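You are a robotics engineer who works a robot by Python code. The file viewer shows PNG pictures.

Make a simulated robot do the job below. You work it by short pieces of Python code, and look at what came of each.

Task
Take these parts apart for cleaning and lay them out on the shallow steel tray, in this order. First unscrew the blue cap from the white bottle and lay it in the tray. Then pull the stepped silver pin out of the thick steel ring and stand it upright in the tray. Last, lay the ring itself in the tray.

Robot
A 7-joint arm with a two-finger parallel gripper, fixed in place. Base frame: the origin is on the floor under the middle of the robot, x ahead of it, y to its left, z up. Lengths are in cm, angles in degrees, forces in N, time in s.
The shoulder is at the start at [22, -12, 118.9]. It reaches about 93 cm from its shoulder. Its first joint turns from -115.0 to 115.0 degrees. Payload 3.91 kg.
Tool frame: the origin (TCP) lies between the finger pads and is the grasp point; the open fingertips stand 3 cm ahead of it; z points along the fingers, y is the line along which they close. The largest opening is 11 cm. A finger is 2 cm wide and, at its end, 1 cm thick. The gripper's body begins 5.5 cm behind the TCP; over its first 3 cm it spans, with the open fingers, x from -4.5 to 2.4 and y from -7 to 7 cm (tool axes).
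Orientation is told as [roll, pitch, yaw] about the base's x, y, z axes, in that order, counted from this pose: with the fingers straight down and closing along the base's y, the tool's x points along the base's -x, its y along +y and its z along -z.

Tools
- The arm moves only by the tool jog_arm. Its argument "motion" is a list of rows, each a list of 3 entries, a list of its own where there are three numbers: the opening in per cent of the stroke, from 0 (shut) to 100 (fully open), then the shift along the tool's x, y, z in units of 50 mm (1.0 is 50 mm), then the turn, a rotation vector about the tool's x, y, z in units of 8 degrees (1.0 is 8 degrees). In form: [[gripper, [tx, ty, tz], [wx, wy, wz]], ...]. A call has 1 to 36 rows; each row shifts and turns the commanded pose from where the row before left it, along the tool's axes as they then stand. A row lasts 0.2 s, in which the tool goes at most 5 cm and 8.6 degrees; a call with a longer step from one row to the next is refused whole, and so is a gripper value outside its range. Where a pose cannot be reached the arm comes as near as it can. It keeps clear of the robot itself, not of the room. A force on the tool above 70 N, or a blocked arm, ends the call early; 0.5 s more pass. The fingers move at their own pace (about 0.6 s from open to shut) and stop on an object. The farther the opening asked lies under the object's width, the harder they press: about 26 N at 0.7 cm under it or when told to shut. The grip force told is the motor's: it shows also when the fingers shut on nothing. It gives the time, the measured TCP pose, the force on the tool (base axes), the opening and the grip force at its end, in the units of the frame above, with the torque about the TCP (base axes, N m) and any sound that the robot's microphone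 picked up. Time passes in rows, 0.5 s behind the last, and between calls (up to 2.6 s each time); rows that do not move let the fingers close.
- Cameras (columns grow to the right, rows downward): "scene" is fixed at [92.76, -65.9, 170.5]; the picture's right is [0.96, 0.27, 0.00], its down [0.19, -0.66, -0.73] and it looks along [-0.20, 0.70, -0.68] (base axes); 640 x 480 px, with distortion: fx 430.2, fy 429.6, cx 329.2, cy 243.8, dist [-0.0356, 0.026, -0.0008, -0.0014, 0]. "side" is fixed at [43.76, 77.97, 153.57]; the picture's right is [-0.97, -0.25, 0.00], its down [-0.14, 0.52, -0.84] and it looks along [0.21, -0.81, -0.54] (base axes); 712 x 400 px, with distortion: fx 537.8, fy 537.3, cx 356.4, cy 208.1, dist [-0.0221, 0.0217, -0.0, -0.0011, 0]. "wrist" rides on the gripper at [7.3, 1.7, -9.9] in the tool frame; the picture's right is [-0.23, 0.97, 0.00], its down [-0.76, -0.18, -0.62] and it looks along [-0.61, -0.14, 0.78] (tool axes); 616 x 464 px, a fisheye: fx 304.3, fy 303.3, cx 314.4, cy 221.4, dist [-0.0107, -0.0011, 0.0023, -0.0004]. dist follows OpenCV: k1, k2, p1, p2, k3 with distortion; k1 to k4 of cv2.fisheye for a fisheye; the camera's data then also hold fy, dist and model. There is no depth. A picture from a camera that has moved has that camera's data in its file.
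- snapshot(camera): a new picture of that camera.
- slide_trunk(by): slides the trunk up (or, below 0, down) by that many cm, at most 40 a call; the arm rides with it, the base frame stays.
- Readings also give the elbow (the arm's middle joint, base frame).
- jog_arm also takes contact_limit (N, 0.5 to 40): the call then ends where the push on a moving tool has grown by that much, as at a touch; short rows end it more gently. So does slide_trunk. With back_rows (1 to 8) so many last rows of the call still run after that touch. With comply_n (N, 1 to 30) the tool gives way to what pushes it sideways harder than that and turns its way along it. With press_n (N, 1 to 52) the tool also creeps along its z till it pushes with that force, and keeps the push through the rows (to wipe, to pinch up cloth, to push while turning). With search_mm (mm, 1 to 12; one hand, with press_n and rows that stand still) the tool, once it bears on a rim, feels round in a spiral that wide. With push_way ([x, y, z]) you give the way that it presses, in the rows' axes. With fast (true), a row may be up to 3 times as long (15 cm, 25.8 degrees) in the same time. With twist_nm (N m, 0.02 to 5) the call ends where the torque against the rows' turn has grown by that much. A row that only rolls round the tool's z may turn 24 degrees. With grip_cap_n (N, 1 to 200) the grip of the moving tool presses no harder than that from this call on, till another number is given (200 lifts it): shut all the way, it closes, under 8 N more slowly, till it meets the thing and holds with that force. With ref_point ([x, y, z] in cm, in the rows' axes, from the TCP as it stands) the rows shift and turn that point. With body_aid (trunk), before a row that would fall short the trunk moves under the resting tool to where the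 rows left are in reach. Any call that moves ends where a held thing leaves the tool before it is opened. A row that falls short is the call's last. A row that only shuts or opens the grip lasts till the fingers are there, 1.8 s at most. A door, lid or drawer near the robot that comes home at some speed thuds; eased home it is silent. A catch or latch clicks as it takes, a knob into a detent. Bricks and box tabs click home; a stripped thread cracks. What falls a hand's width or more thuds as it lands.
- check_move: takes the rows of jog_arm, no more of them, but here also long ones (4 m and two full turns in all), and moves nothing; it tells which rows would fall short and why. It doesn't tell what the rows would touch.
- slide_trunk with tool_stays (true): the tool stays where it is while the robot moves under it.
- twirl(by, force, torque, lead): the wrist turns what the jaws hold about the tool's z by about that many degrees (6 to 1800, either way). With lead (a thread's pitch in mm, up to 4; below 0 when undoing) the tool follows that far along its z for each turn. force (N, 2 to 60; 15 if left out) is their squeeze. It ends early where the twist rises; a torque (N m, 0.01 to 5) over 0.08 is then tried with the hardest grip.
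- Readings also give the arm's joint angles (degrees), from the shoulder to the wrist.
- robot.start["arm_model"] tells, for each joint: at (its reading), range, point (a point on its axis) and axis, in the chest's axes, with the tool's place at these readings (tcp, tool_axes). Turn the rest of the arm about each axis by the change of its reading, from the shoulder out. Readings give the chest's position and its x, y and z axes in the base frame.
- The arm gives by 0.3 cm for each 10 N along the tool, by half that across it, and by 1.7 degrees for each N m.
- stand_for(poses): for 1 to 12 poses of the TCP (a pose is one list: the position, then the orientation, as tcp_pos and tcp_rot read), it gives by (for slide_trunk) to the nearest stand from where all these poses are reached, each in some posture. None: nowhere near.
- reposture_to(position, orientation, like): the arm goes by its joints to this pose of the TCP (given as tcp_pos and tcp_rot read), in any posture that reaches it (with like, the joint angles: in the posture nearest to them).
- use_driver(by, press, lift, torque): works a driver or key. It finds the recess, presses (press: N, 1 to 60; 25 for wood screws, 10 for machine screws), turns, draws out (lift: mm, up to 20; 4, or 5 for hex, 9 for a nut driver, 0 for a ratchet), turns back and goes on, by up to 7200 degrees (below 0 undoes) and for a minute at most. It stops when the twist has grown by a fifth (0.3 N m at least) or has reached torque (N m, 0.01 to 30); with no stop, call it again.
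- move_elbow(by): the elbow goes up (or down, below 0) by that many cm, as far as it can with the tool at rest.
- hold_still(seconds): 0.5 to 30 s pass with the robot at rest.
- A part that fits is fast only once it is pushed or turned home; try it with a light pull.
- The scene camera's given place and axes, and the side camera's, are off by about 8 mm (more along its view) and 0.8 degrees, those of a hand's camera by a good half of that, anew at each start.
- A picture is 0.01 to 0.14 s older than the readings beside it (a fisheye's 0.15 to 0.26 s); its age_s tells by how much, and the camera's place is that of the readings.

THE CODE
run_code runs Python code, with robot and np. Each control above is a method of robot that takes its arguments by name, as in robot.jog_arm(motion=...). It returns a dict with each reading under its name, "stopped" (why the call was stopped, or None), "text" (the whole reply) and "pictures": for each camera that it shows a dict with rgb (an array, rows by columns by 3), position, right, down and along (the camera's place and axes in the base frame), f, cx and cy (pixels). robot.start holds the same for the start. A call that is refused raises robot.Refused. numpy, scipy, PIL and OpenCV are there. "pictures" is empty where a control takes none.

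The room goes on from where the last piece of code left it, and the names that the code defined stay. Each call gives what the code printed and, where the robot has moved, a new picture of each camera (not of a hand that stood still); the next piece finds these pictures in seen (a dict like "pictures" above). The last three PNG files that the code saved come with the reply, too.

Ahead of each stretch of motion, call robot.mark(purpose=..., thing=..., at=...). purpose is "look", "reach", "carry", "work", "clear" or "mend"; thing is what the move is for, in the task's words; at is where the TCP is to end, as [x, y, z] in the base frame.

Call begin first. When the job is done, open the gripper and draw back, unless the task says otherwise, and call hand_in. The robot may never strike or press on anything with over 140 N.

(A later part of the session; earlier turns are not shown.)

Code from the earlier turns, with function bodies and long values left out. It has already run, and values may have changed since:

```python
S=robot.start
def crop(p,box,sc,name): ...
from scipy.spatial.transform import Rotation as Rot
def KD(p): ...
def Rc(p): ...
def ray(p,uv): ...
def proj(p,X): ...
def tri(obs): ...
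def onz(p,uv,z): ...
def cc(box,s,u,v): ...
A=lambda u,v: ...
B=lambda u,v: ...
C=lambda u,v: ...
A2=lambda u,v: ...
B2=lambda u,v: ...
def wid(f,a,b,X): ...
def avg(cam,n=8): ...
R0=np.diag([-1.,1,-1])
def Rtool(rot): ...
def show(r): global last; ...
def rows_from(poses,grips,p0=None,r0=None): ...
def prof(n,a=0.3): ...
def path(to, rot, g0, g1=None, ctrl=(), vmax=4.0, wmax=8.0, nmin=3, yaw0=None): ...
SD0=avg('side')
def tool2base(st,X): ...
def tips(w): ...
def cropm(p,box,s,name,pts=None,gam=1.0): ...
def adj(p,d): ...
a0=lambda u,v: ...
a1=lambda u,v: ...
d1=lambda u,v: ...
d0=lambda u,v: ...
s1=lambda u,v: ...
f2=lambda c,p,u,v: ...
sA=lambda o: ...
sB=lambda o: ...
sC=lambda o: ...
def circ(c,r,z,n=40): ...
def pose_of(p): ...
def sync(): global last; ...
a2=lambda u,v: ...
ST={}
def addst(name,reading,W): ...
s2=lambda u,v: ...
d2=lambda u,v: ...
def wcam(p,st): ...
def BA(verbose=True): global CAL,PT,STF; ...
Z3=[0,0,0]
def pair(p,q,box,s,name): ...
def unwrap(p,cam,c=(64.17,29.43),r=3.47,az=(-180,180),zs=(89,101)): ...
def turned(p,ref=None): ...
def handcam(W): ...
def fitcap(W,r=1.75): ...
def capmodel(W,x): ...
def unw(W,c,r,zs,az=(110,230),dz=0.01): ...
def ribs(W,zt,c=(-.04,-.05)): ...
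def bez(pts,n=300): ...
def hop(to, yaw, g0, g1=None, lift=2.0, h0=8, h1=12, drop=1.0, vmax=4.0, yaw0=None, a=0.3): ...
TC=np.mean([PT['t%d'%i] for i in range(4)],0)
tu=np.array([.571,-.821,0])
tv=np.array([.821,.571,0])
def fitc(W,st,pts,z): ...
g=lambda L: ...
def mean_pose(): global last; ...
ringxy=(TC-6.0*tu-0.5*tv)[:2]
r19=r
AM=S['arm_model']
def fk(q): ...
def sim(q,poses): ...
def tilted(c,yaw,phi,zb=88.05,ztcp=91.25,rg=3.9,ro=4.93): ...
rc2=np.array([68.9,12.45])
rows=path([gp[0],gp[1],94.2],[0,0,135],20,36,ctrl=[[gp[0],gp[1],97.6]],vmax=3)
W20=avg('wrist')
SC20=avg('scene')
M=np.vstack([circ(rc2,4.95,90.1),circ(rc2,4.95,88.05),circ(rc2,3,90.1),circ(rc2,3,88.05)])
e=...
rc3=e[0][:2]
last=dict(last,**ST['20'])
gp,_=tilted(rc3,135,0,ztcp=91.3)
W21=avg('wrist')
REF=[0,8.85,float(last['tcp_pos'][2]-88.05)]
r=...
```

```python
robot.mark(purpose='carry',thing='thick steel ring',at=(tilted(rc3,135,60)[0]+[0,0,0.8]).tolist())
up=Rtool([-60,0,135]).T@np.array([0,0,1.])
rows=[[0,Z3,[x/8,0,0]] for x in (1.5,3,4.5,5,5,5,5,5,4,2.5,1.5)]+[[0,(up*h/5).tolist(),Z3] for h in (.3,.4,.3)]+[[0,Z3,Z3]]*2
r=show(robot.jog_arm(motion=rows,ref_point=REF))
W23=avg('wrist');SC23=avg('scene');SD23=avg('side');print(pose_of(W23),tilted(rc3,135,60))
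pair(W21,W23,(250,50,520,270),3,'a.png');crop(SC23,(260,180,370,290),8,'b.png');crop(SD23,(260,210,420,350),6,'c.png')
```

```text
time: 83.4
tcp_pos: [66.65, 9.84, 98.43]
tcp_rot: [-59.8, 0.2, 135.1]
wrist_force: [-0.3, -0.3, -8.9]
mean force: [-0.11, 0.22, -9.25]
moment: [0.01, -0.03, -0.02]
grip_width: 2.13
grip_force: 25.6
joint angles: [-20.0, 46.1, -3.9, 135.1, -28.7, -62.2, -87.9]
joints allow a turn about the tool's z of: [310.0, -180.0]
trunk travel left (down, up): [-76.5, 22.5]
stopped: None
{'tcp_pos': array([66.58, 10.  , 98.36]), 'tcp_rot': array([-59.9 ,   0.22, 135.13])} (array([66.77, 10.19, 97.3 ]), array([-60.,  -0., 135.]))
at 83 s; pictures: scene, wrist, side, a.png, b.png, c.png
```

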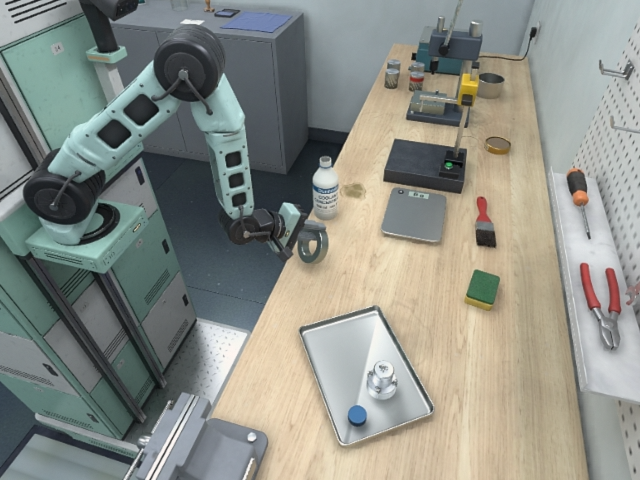

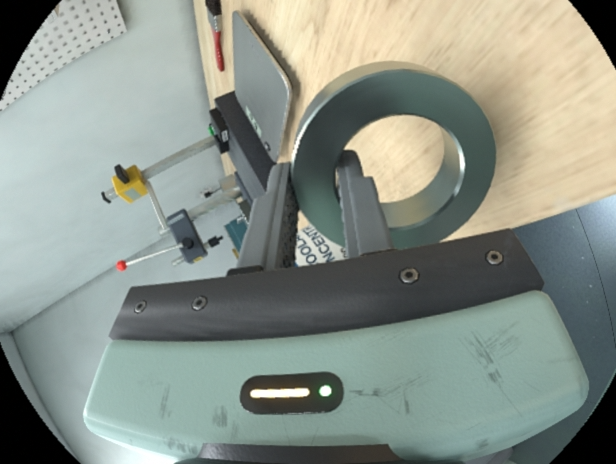

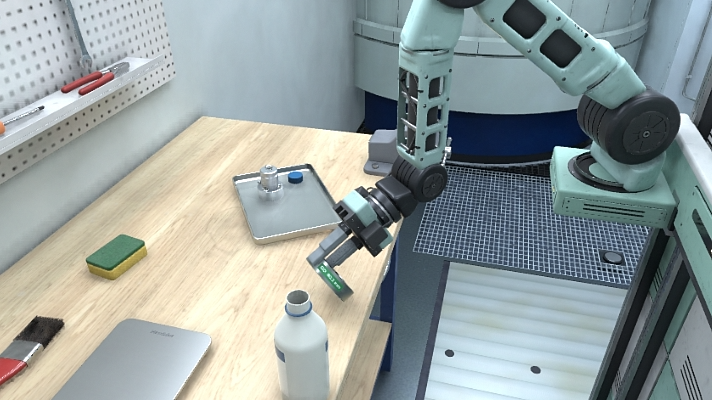

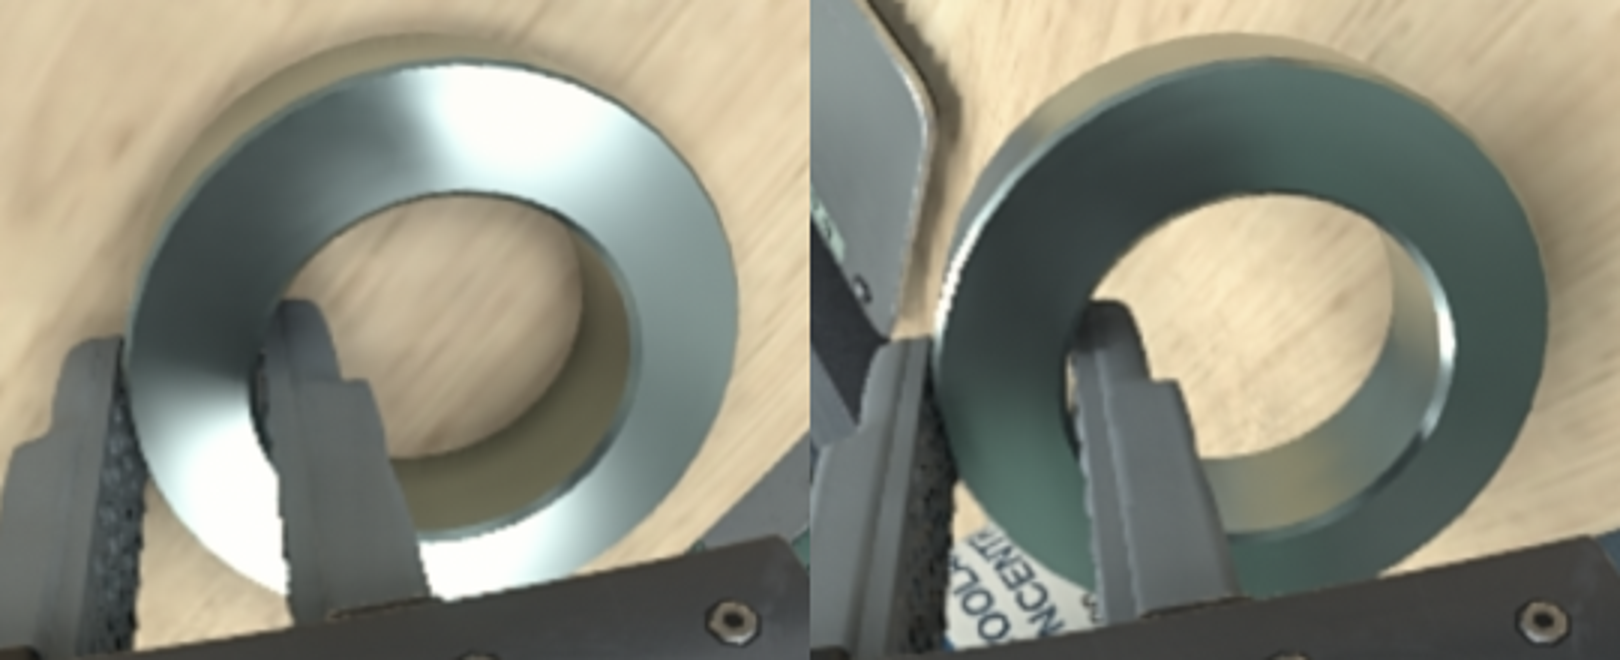

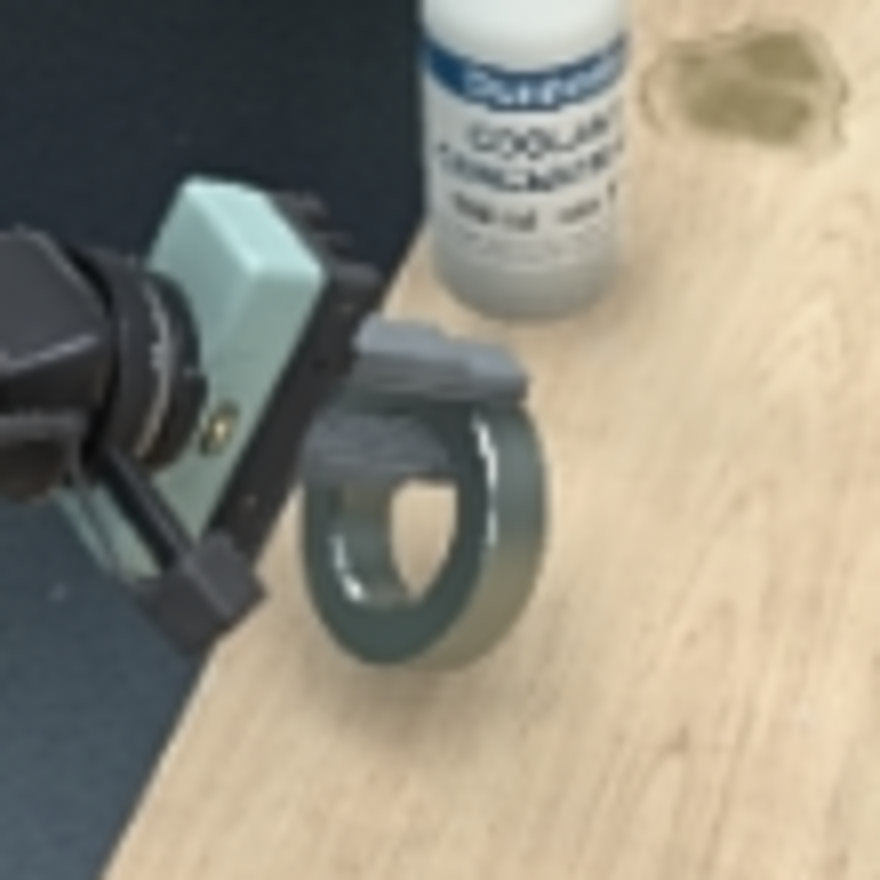

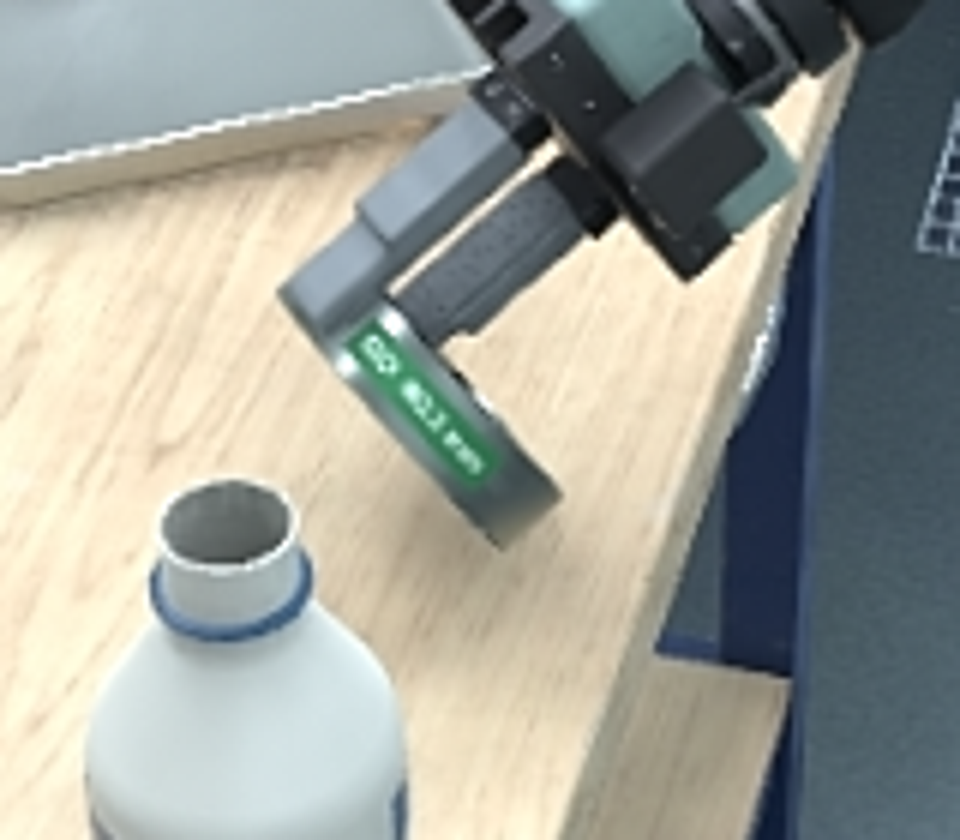

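```python
mean_pose()
ringxy=(TC-6.0*tu+0.3*tv)[:2]
piv0=tool2base(last,REF)[0];ye=105;de=np.array([-np.sin(np.radians(ye)),np.cos(np.radians(ye)),0])
piv1=np.r_[ringxy,89.4]+4.93*de;z=np.array([0,0,1.]);print(piv0,piv1)
cur=np.vstack([bez([piv0,piv0+4.5*z,piv1+4.5*z,piv1+1.5*z]),piv1]);L=np.r_[0,np.cumsum(np.linalg.norm(np.diff(cur,axis=0),axis=1))]
ps=[]
for s in prof(20,0.4)*L[-1]:
    pv=np.array([np.interp(s,L,cur[:,j]) for j in range(3)]);k=min(1,s/(L[-1]-1.5));rot=np.array(last['tcp_rot'])*(1-k)+np.array([-60,0,ye])*k
    ps.append((pv-Rtool(rot)@np.array(REF),rot));print(pv,round((pv-TC)@tu,1),round((pv-TC)@tv,1))
rows=rows_from(ps,[0]*len(ps));dn=Rtool([-60,0,ye]).T@-z
print(np.round(sim(last['joint angles'],ps+[tilted(ringxy,ye,f,zb=88.45) for f in range(60,-1,-5)])[::3]))
chk=robot.check_move(motion=rows)['text'];print(chk)
if chk.startswith('every'):
    robot.mark(purpose='carry',thing='thick steel ring',at=(ps[-1][0]-z).tolist())
    r=show(robot.jog_arm(motion=rows))
    if r['stopped'] is None and r['wrist_force'][2]<-7:
        r=show(robot.jog_arm(motion=[[0,(dn*.04).tolist(),Z3]]*10,contact_limit=6))
    W24=avg('wrist');SC24=avg('scene');SD24=avg('side');print(pose_of(W24),tool2base(pose_of(W24),REF))
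    pair(W23,W24,(250,50,520,270),3,'a.png');crop(SC24,(260,270,450,455),5,'b.png');crop(SD24,(220,110,400,260),6,'c.png')
```

```text
[65.55  8.8  89.05] [ 78.23 -14.62  89.4 ]
[65.56  8.8  89.2 ] -34.1 -1.4
[65.63  8.66 89.64] -34.0 -1.4
[65.87  8.21 90.22] -33.5 -1.4
[66.31  7.4  90.79] -32.6 -1.5
[66.93  6.26 91.3 ] -31.3 -1.7
[67.71  4.81 91.75] -29.6 -1.9
[68.65  3.07 92.13] -27.7 -2.1
[69.75  1.05 92.45] -25.4 -2.4
[70.93 -1.13 92.67] -22.9 -2.6
[72.11 -3.31 92.8 ] -20.5 -2.9
[73.29 -5.49 92.85] -18.0 -3.2
[74.47 -7.67 92.8 ] -15.5 -3.5
[75.57 -9.72 92.66] -13.2 -3.7
[ 76.52 -11.48  92.43] -11.2 -3.9
[ 77.32 -12.95  92.1 ] -9.6 -4.1
[ 77.94 -14.1   91.62] -8.3 -4.3
[ 78.23 -14.62  90.8 ] -7.7 -4.3
[ 78.23 -14.62  90.02] -7.7 -4.3
[ 78.23 -14.62  89.56] -7.7 -4.3
[ 78.23 -14.62  89.4 ] -7.7 -4.3
[[-20.  46.  -4. 135. -29. -62. -88.]
 [-19.  43.  -5. 136. -28. -60. -86.]
 [-15.  41.  -7. 135. -30. -59. -84.]
 [-10.  41.  -9. 132. -32. -57. -80.]
 [ -5.  43. -12. 127. -32. -54. -76.]
 [ -2.  46. -13. 122. -32. -53. -73.]
 [ -1.  49. -13. 121. -30. -55. -74.]
 [ -2.  50. -12. 118. -32. -47. -72.]
 [  2.  48.  -5. 108. -48. -22. -58.]
 [ 26.  57.  33.  95. -62.  18. -59.]
 [ 24.  67.  41.  78. -52.  44. -74.]]
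every row is in reach
time: 87.7
tcp_pos: [79.48, -14.5, 98.75]
tcp_rot: [-60.0, -0.5, 104.8]
wrist_force: [0.0, 0.3, -9.0]
moment: [0.0, -0.01, -0.02]
grip_width: 2.13
grip_force: 26.0
joint angles: [-1.4, 49.0, -13.2, 121.5, -29.8, -55.2, -73.8]
joints allow a turn about the tool's z of: [350.0, -180.0]
trunk travel left (down, up): [-76.5, 22.5]
stopped: None
time: 89.6
tcp_pos: [79.57, -14.32, 97.75]
tcp_rot: [-59.9, -0.5, 104.7]
wrist_force: [-0.1, -0.4, -7.0]
moment: [-0.01, 0.0, 0.01]
grip_width: 2.13
grip_force: 25.9
joint angles: [-1.5, 50.3, -13.1, 121.0, -29.3, -55.8, -74.2]
joints allow a turn about the tool's z of: [340.0, -170.0]
trunk travel left (down, up): [-76.5, 22.5]
stopped in row 7: the force on the tool changed by as much as was asked; the commanded pose now lies on the row's line, as far along as the tool got
stopped: stopped in row 7: the force on the tool changed by as much as was asked; the commanded pose now lies on the row's line, as far along as the tool got
{'tcp_pos': array([ 79.61, -14.34,  97.68]), 'tcp_rot': array([-59.91,  -0.23, 104.77])} [[ 78.13 -14.69  88.33]]
at 90 s; pictures: scene, wrist, side, a.png, b.png, c.png
```

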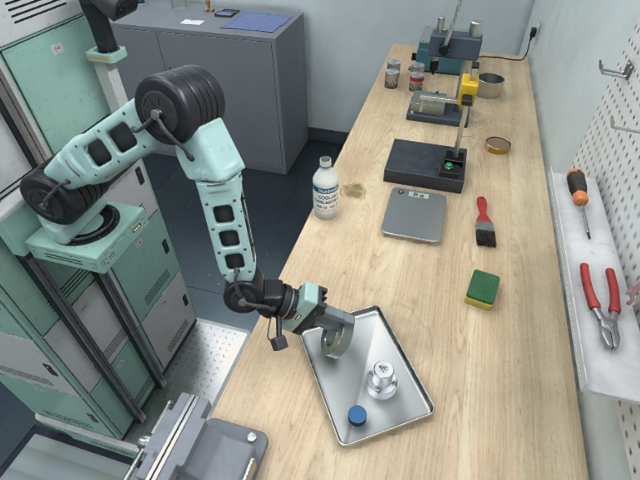

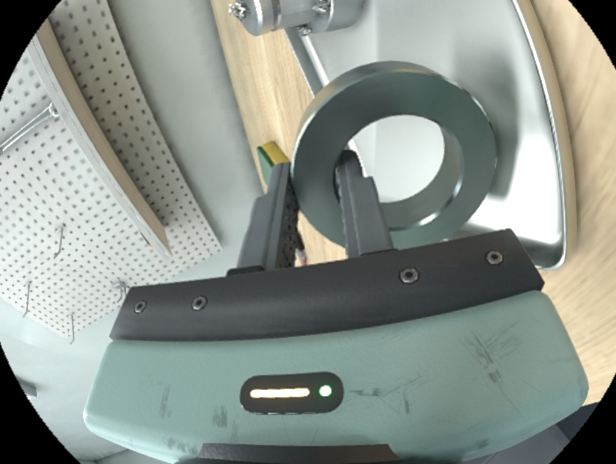

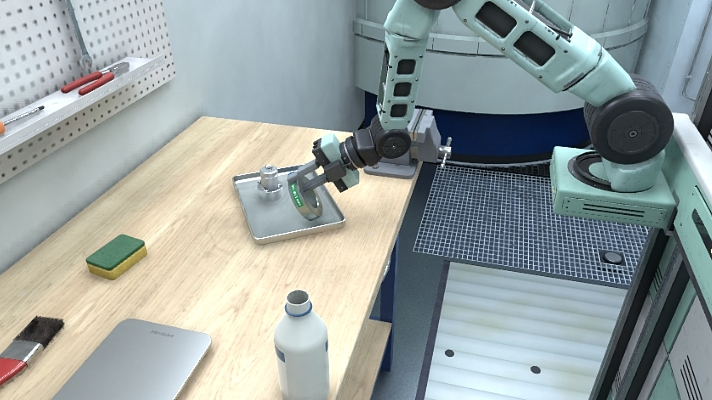

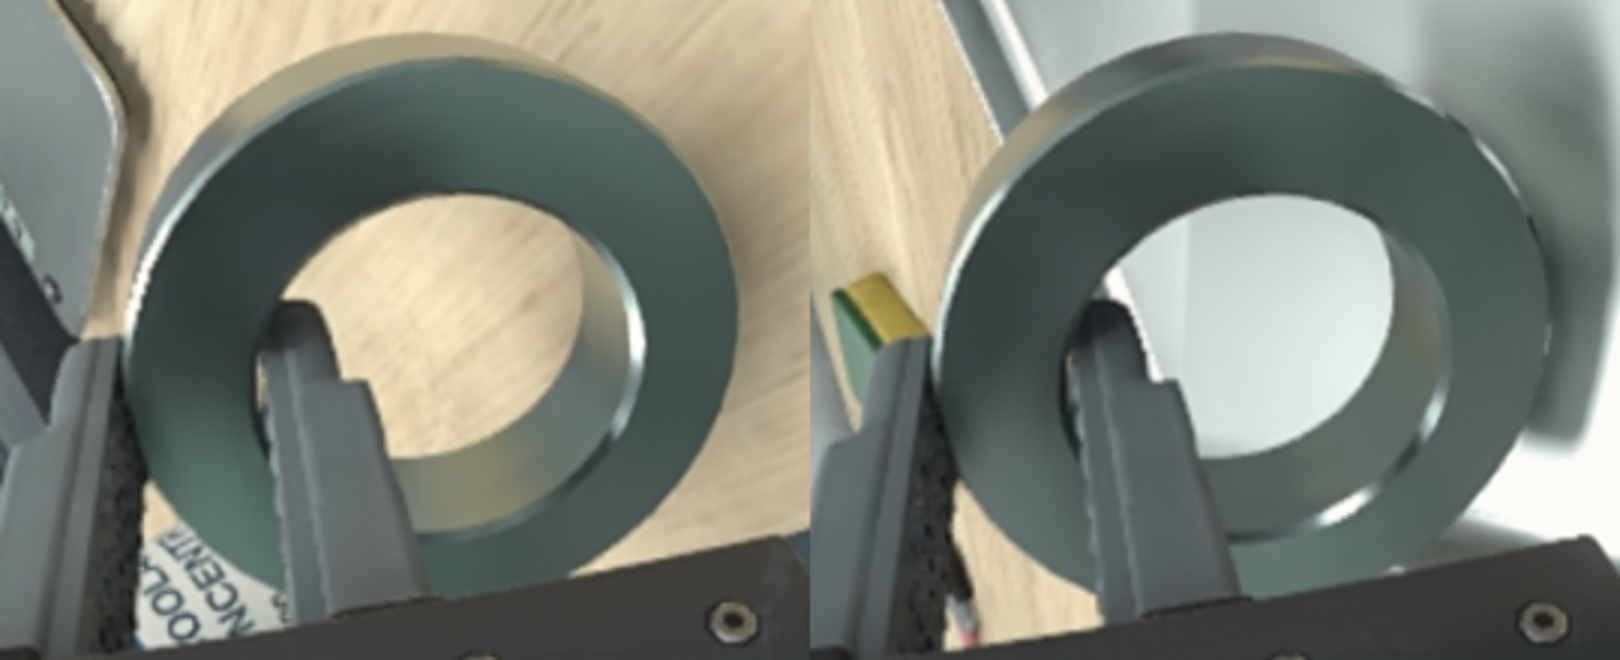

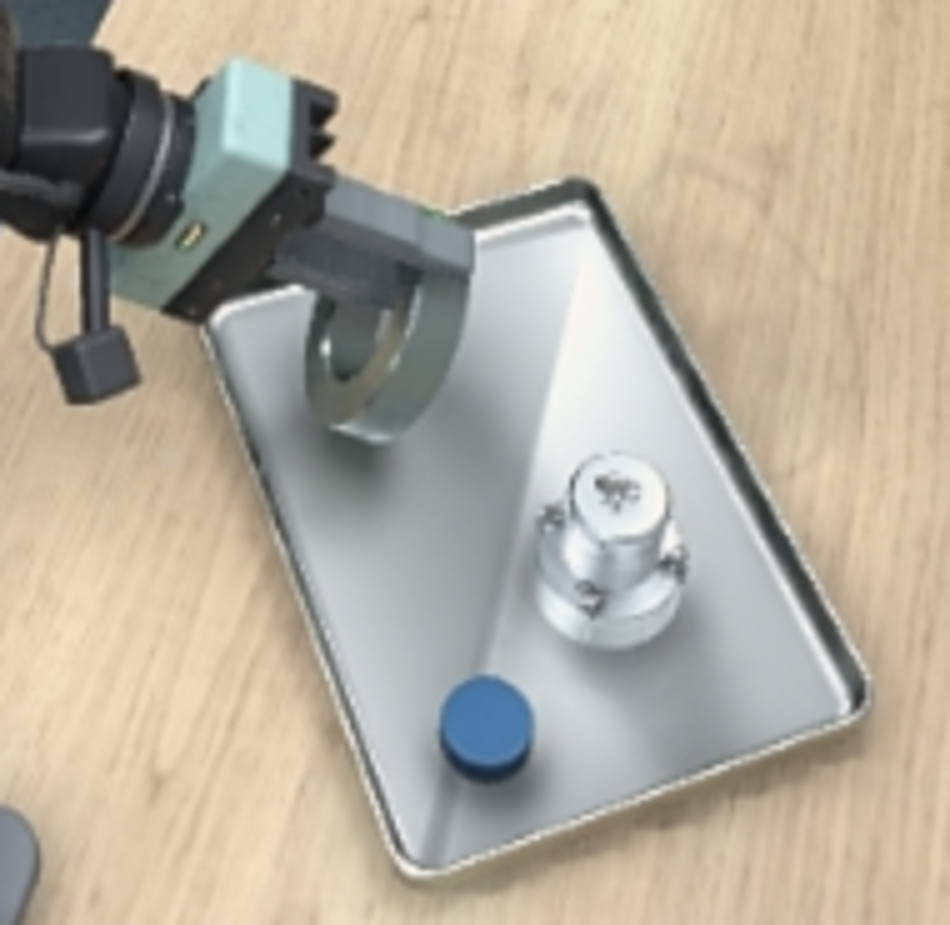

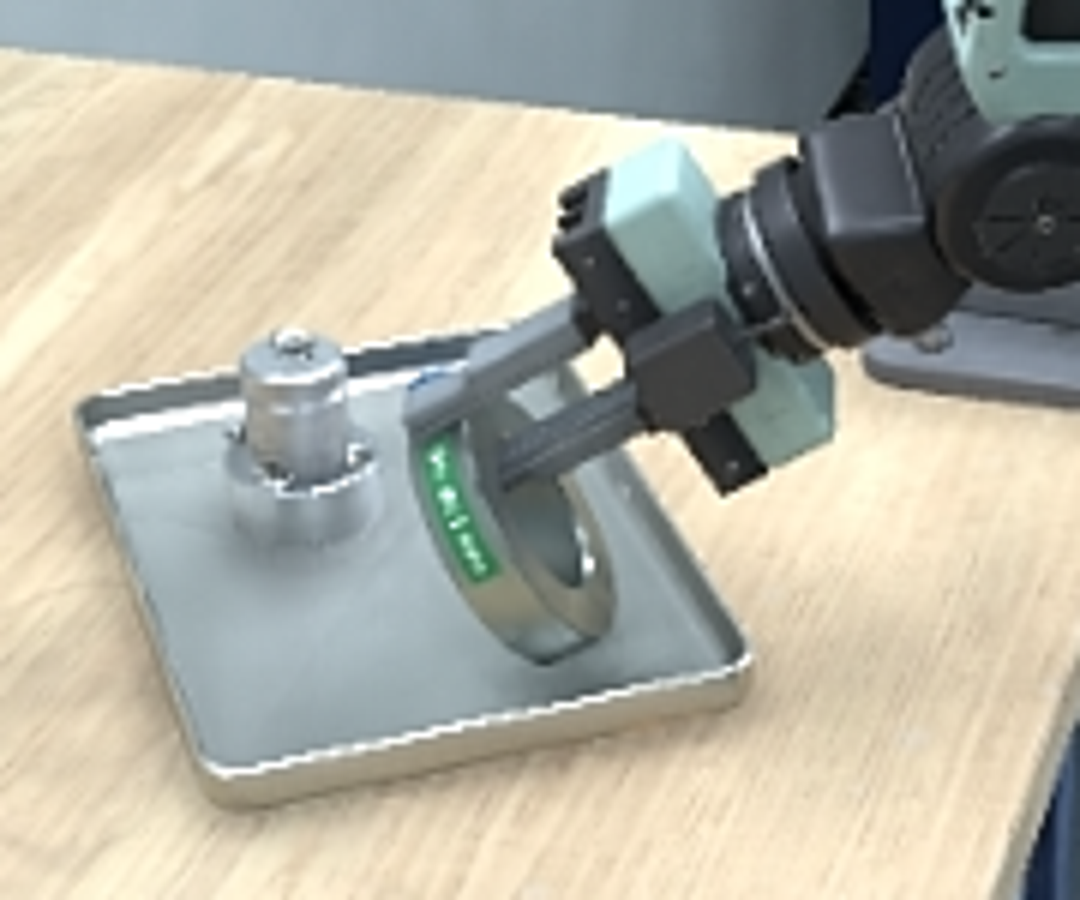

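```python
robot.mark(purpose='carry',thing='thick steel ring',at=tilted(ringxy,ye,0,zb=88.35,ztcp=91.42)[0].tolist())
st=[1.5,3,4.5,5,5,4,3.5,3.5,3.5,3.5,3.5,3.5,4,4,3.5,2.5,1.4,0.5];print(sum(st))
rows=[[0,(dn*0.012).tolist() if i<2 else Z3,[-x/8,0,0]] for i,x in enumerate(st)]+[[0,Z3,Z3]]*2
r=show(robot.jog_arm(motion=rows,ref_point=REF))
W25=avg('wrist');SC25=avg('scene');SD25=avg('side');print(pose_of(W25),tool2base(pose_of(W25),REF))
pair(W21,W25,(250,50,520,270),3,'a.png');crop(SC25,(260,270,450,455),5,'b.png');crop(SD25,(220,110,400,260),6,'c.png')
```

```text
59.9
time: 93.7
tcp_pos: [86.63, -12.5, 91.97]
tcp_rot: [-0.4, -0.2, 105.1]
wrist_force: [1.0, 0.3, -3.5]
mean force: [0.13, -0.54, -4.7]
moment: [-0.09, 0.03, 0.09]
grip_width: 2.13
grip_force: 26.7
joint angles: [21.7, 73.2, 44.9, 65.7, -51.4, 59.6, -78.7]
joints allow a turn about the tool's z of: [300.0, -100.0]
trunk travel left (down, up): [-76.5, 22.5]
stopped: None
{'tcp_pos': array([ 86.6 , -12.52,  91.87]), 'tcp_rot': array([ -0.42,  -0.13, 105.24])} [[ 78.08 -14.83  88.43]]
at 94 s; pictures: scene, wrist, side, a.png, b.png, c.png
```

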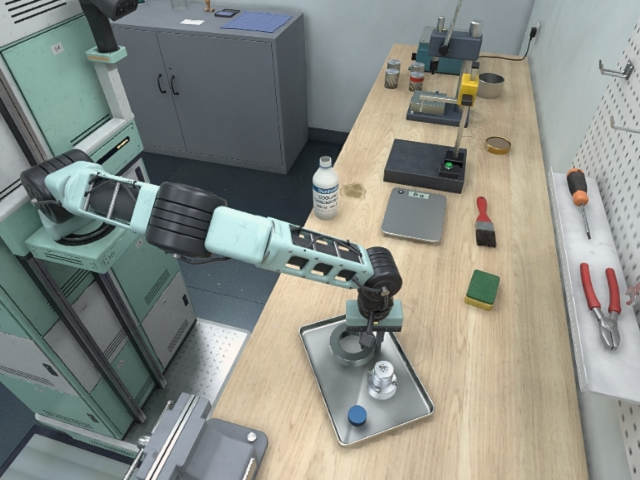

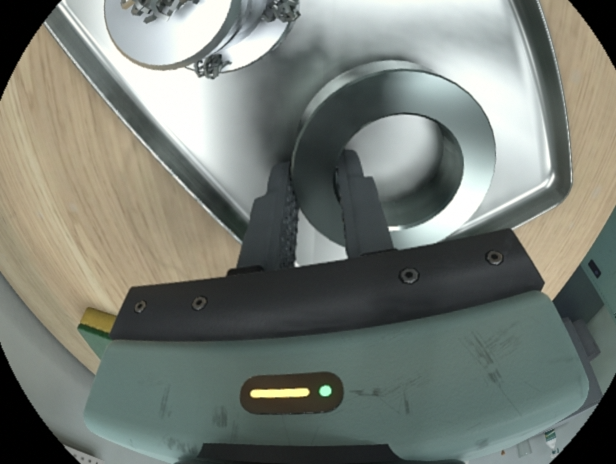

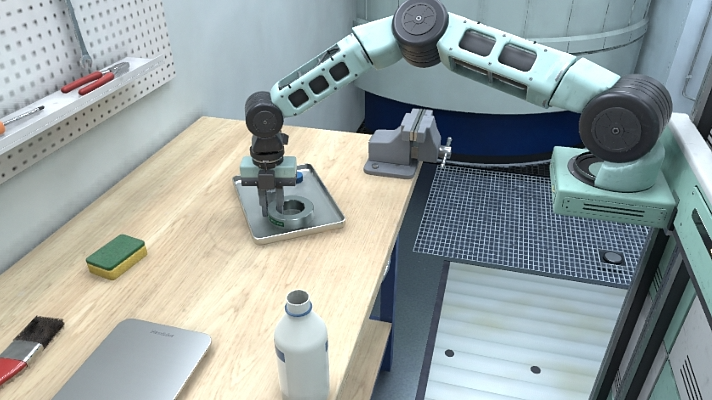

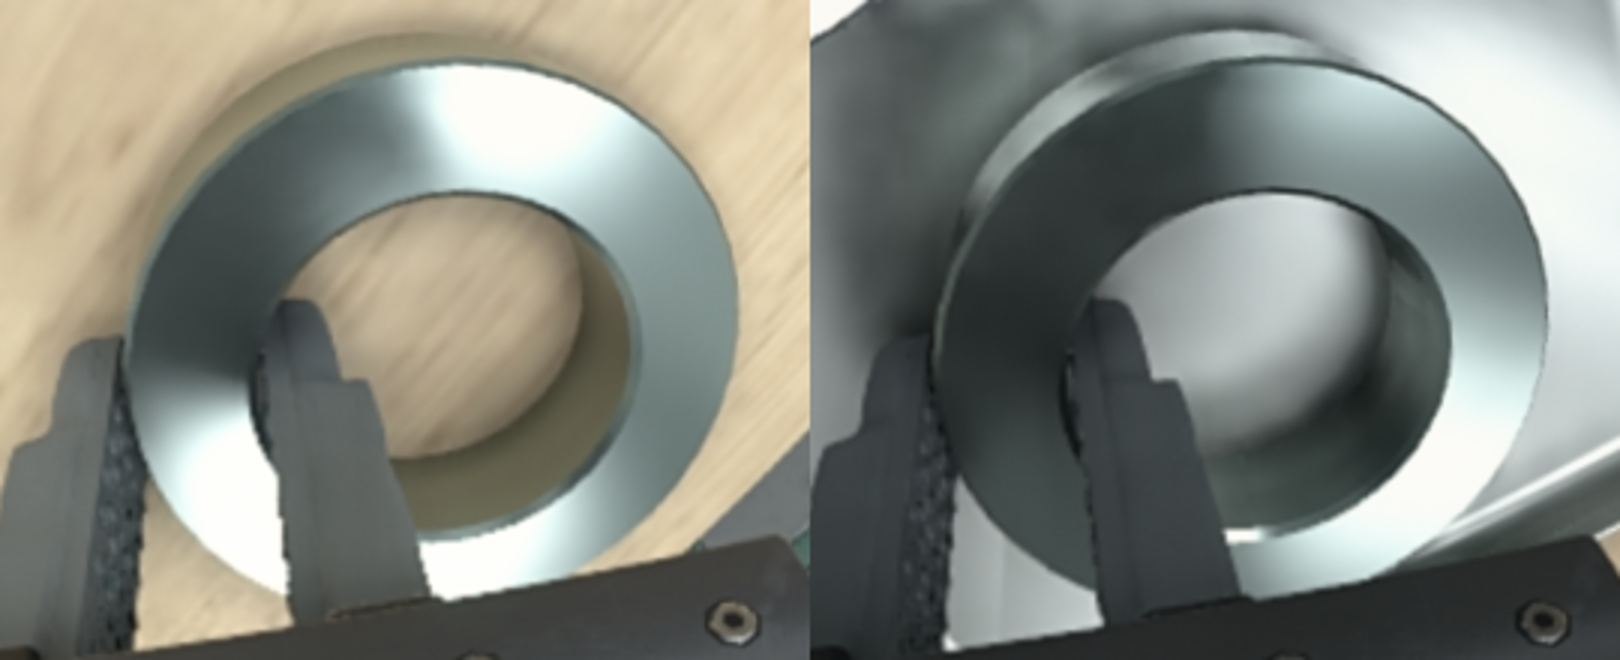

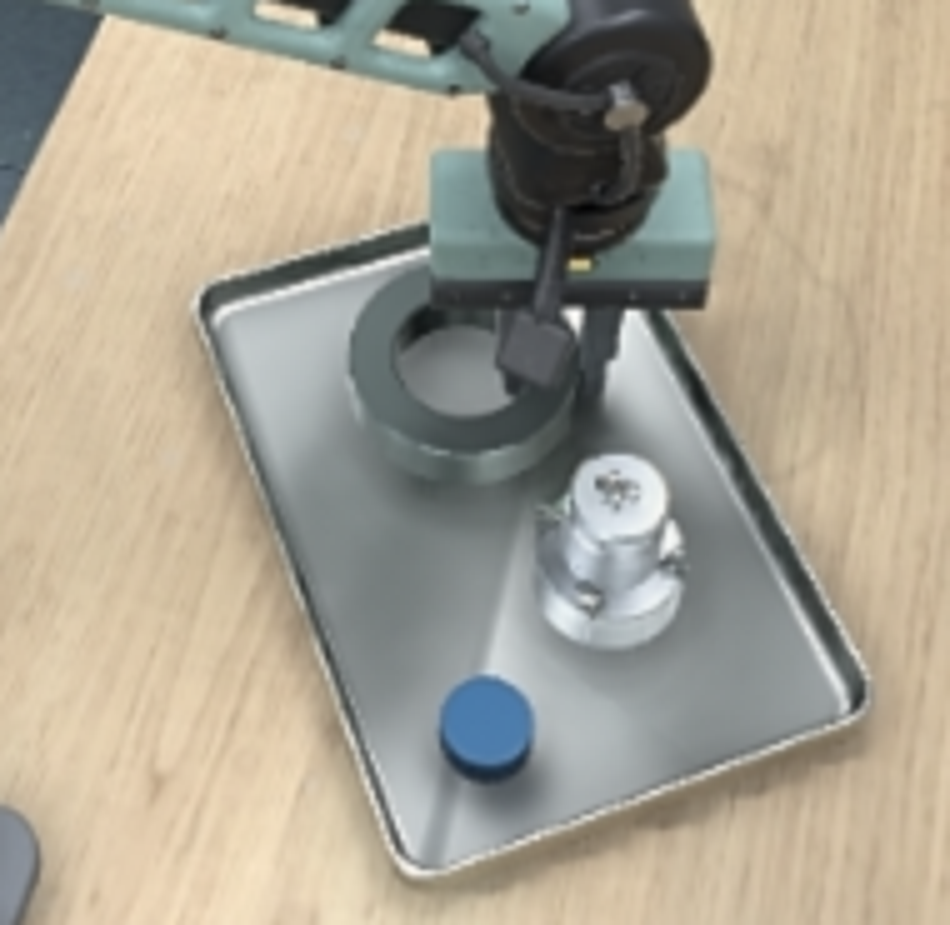

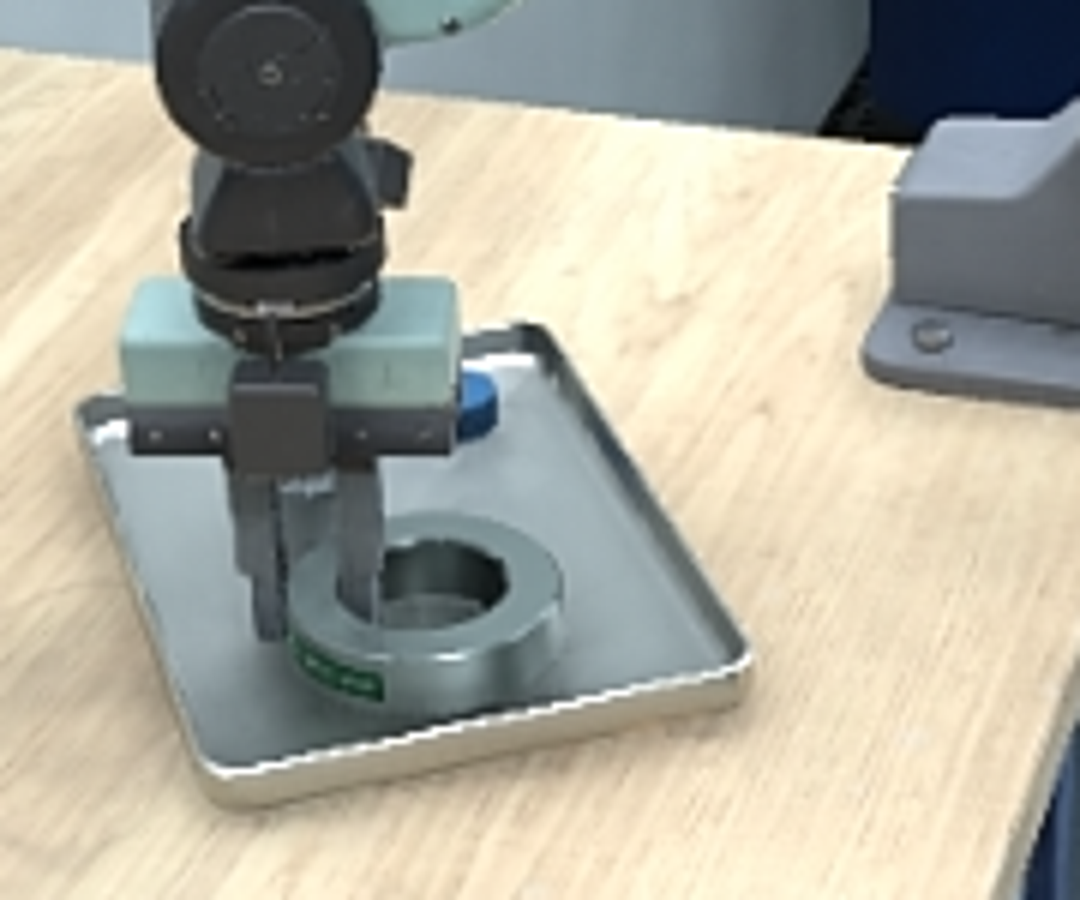

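```python
robot.mark(purpose='clear',thing='thick steel ring',at=[72,0,112])
r=show(robot.jog_arm(motion=[[0,[0,0,0.035],Z3],[33,Z3,Z3]]));mean_pose()
if r['grip_width']>3.0:
    p=np.array(last['tcp_pos']);cur=np.vstack([p,bez([p+3.5*z,p+14*z,[72,0,112]])]);L=np.r_[0,np.cumsum(np.linalg.norm(np.diff(cur,axis=0),axis=1))]
    ss=prof(12)*L[-1]
    ps=[(np.array([np.interp(s,L,cur[:,j]) for j in range(3)]),last['tcp_rot']) for s in ss]
    r=show(robot.jog_arm(motion=rows_from(ps,33+67*np.clip((ss-5)/(L[-1]-8),0,1))))
W26=avg('wrist');SC26=avg('scene');SD26=avg('side');print('bottle turned',turned(SC26))
crop(SC26,(280,285,450,455),5,'a.png');crop(SD26,(220,140,360,260),7,'b.png');pair(SD0,SD26,(0,100,460,400),2,'c.png')
```

```text
time: 94.7
tcp_pos: [86.59, -12.32, 91.57]
tcp_rot: [-0.3, -0.1, 104.7]
wrist_force: [-0.8, 0.3, -0.1]
moment: [-0.01, 0.02, -0.05]
grip_width: 3.65
grip_force: 0.0
joint angles: [21.5, 73.7, 44.6, 65.3, -51.3, 59.4, -78.4]
joints allow a turn about the tool's z of: [300.0, -100.0]
trunk travel left (down, up): [-76.5, 22.5]
stopped: None
time: 97.5
tcp_pos: [72.09, -0.09, 112.17]
tcp_rot: [-0.1, 0.0, 104.5]
wrist_force: [1.0, 0.2, -0.2]
moment: [-0.04, -0.02, -0.02]
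grip_width: 10.96
grip_force: 0.1
joint angles: [25.0, 42.4, 57.4, 97.9, -39.9, 62.4, -59.3]
joints allow a turn about the tool's z of: [310.0, -130.0]
trunk travel left (down, up): [-76.5, 22.5]
stopped: None
bottle turned (6.75, 0.4)
at 98 s; pictures: scene, wrist, side, a.png, b.png, c.png
```

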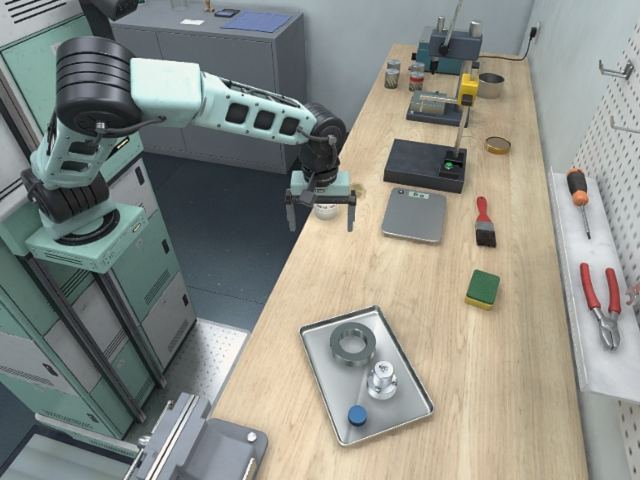

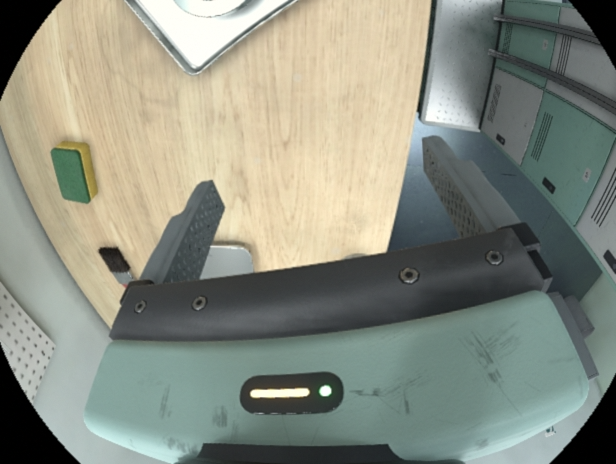

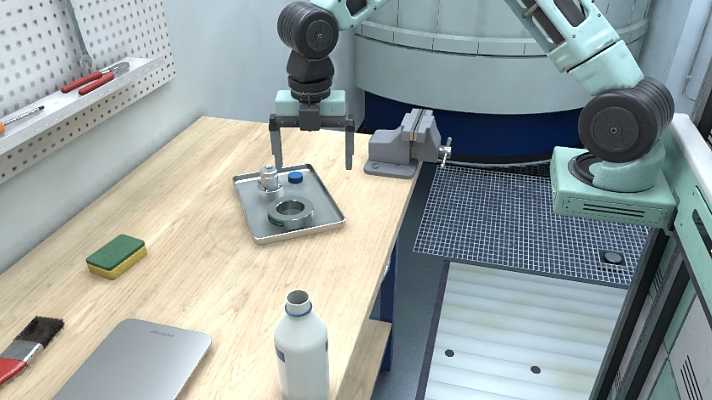

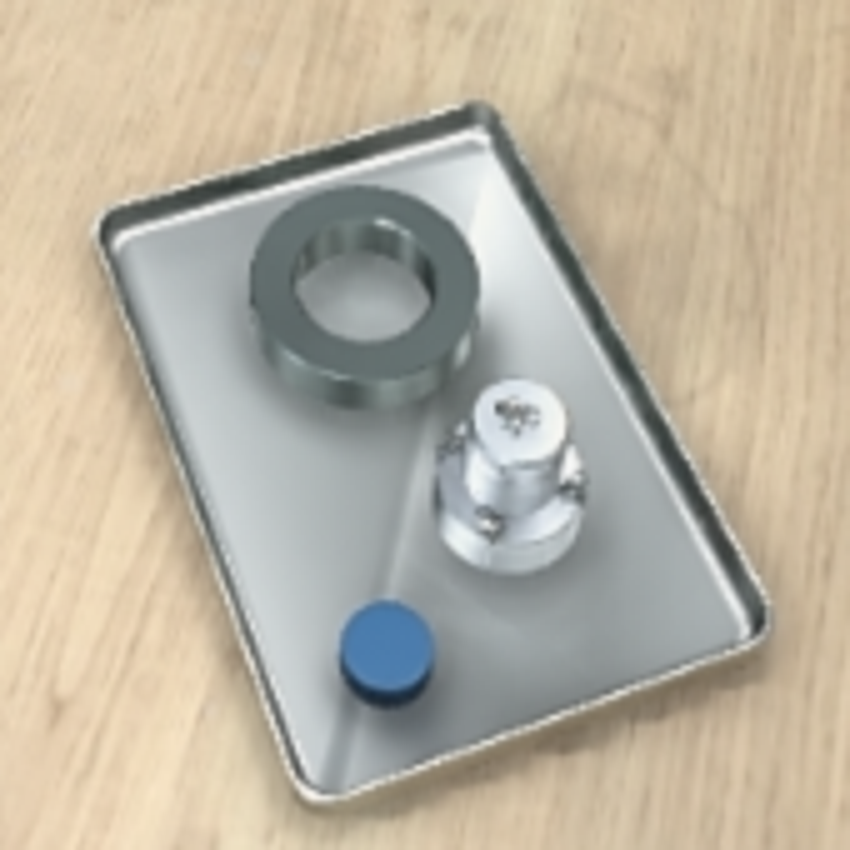

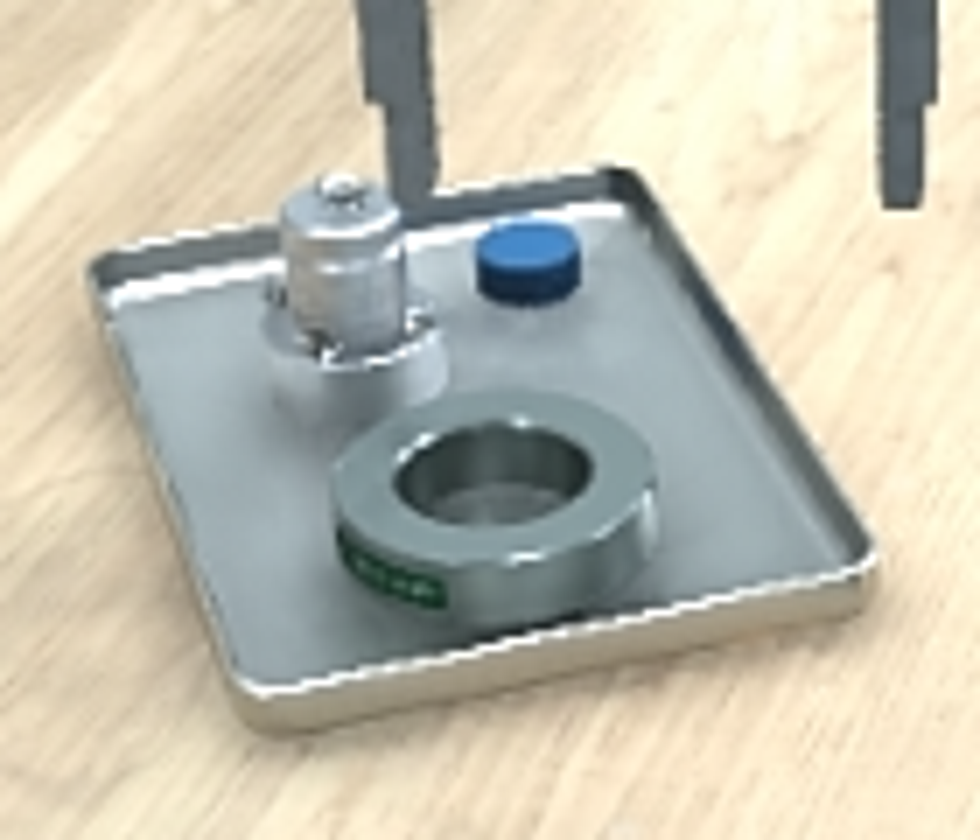

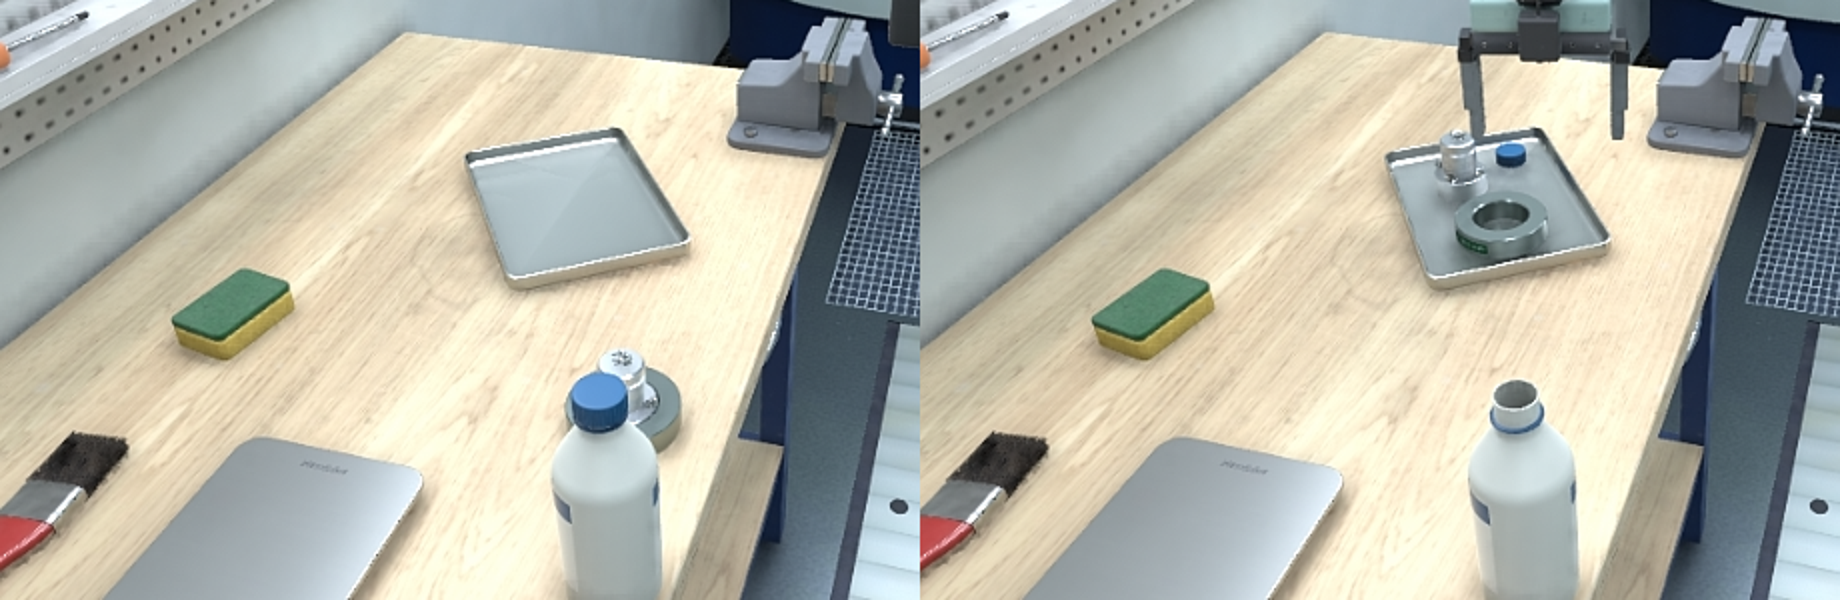

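Request:
hand_in()

```text
Handed in.
```

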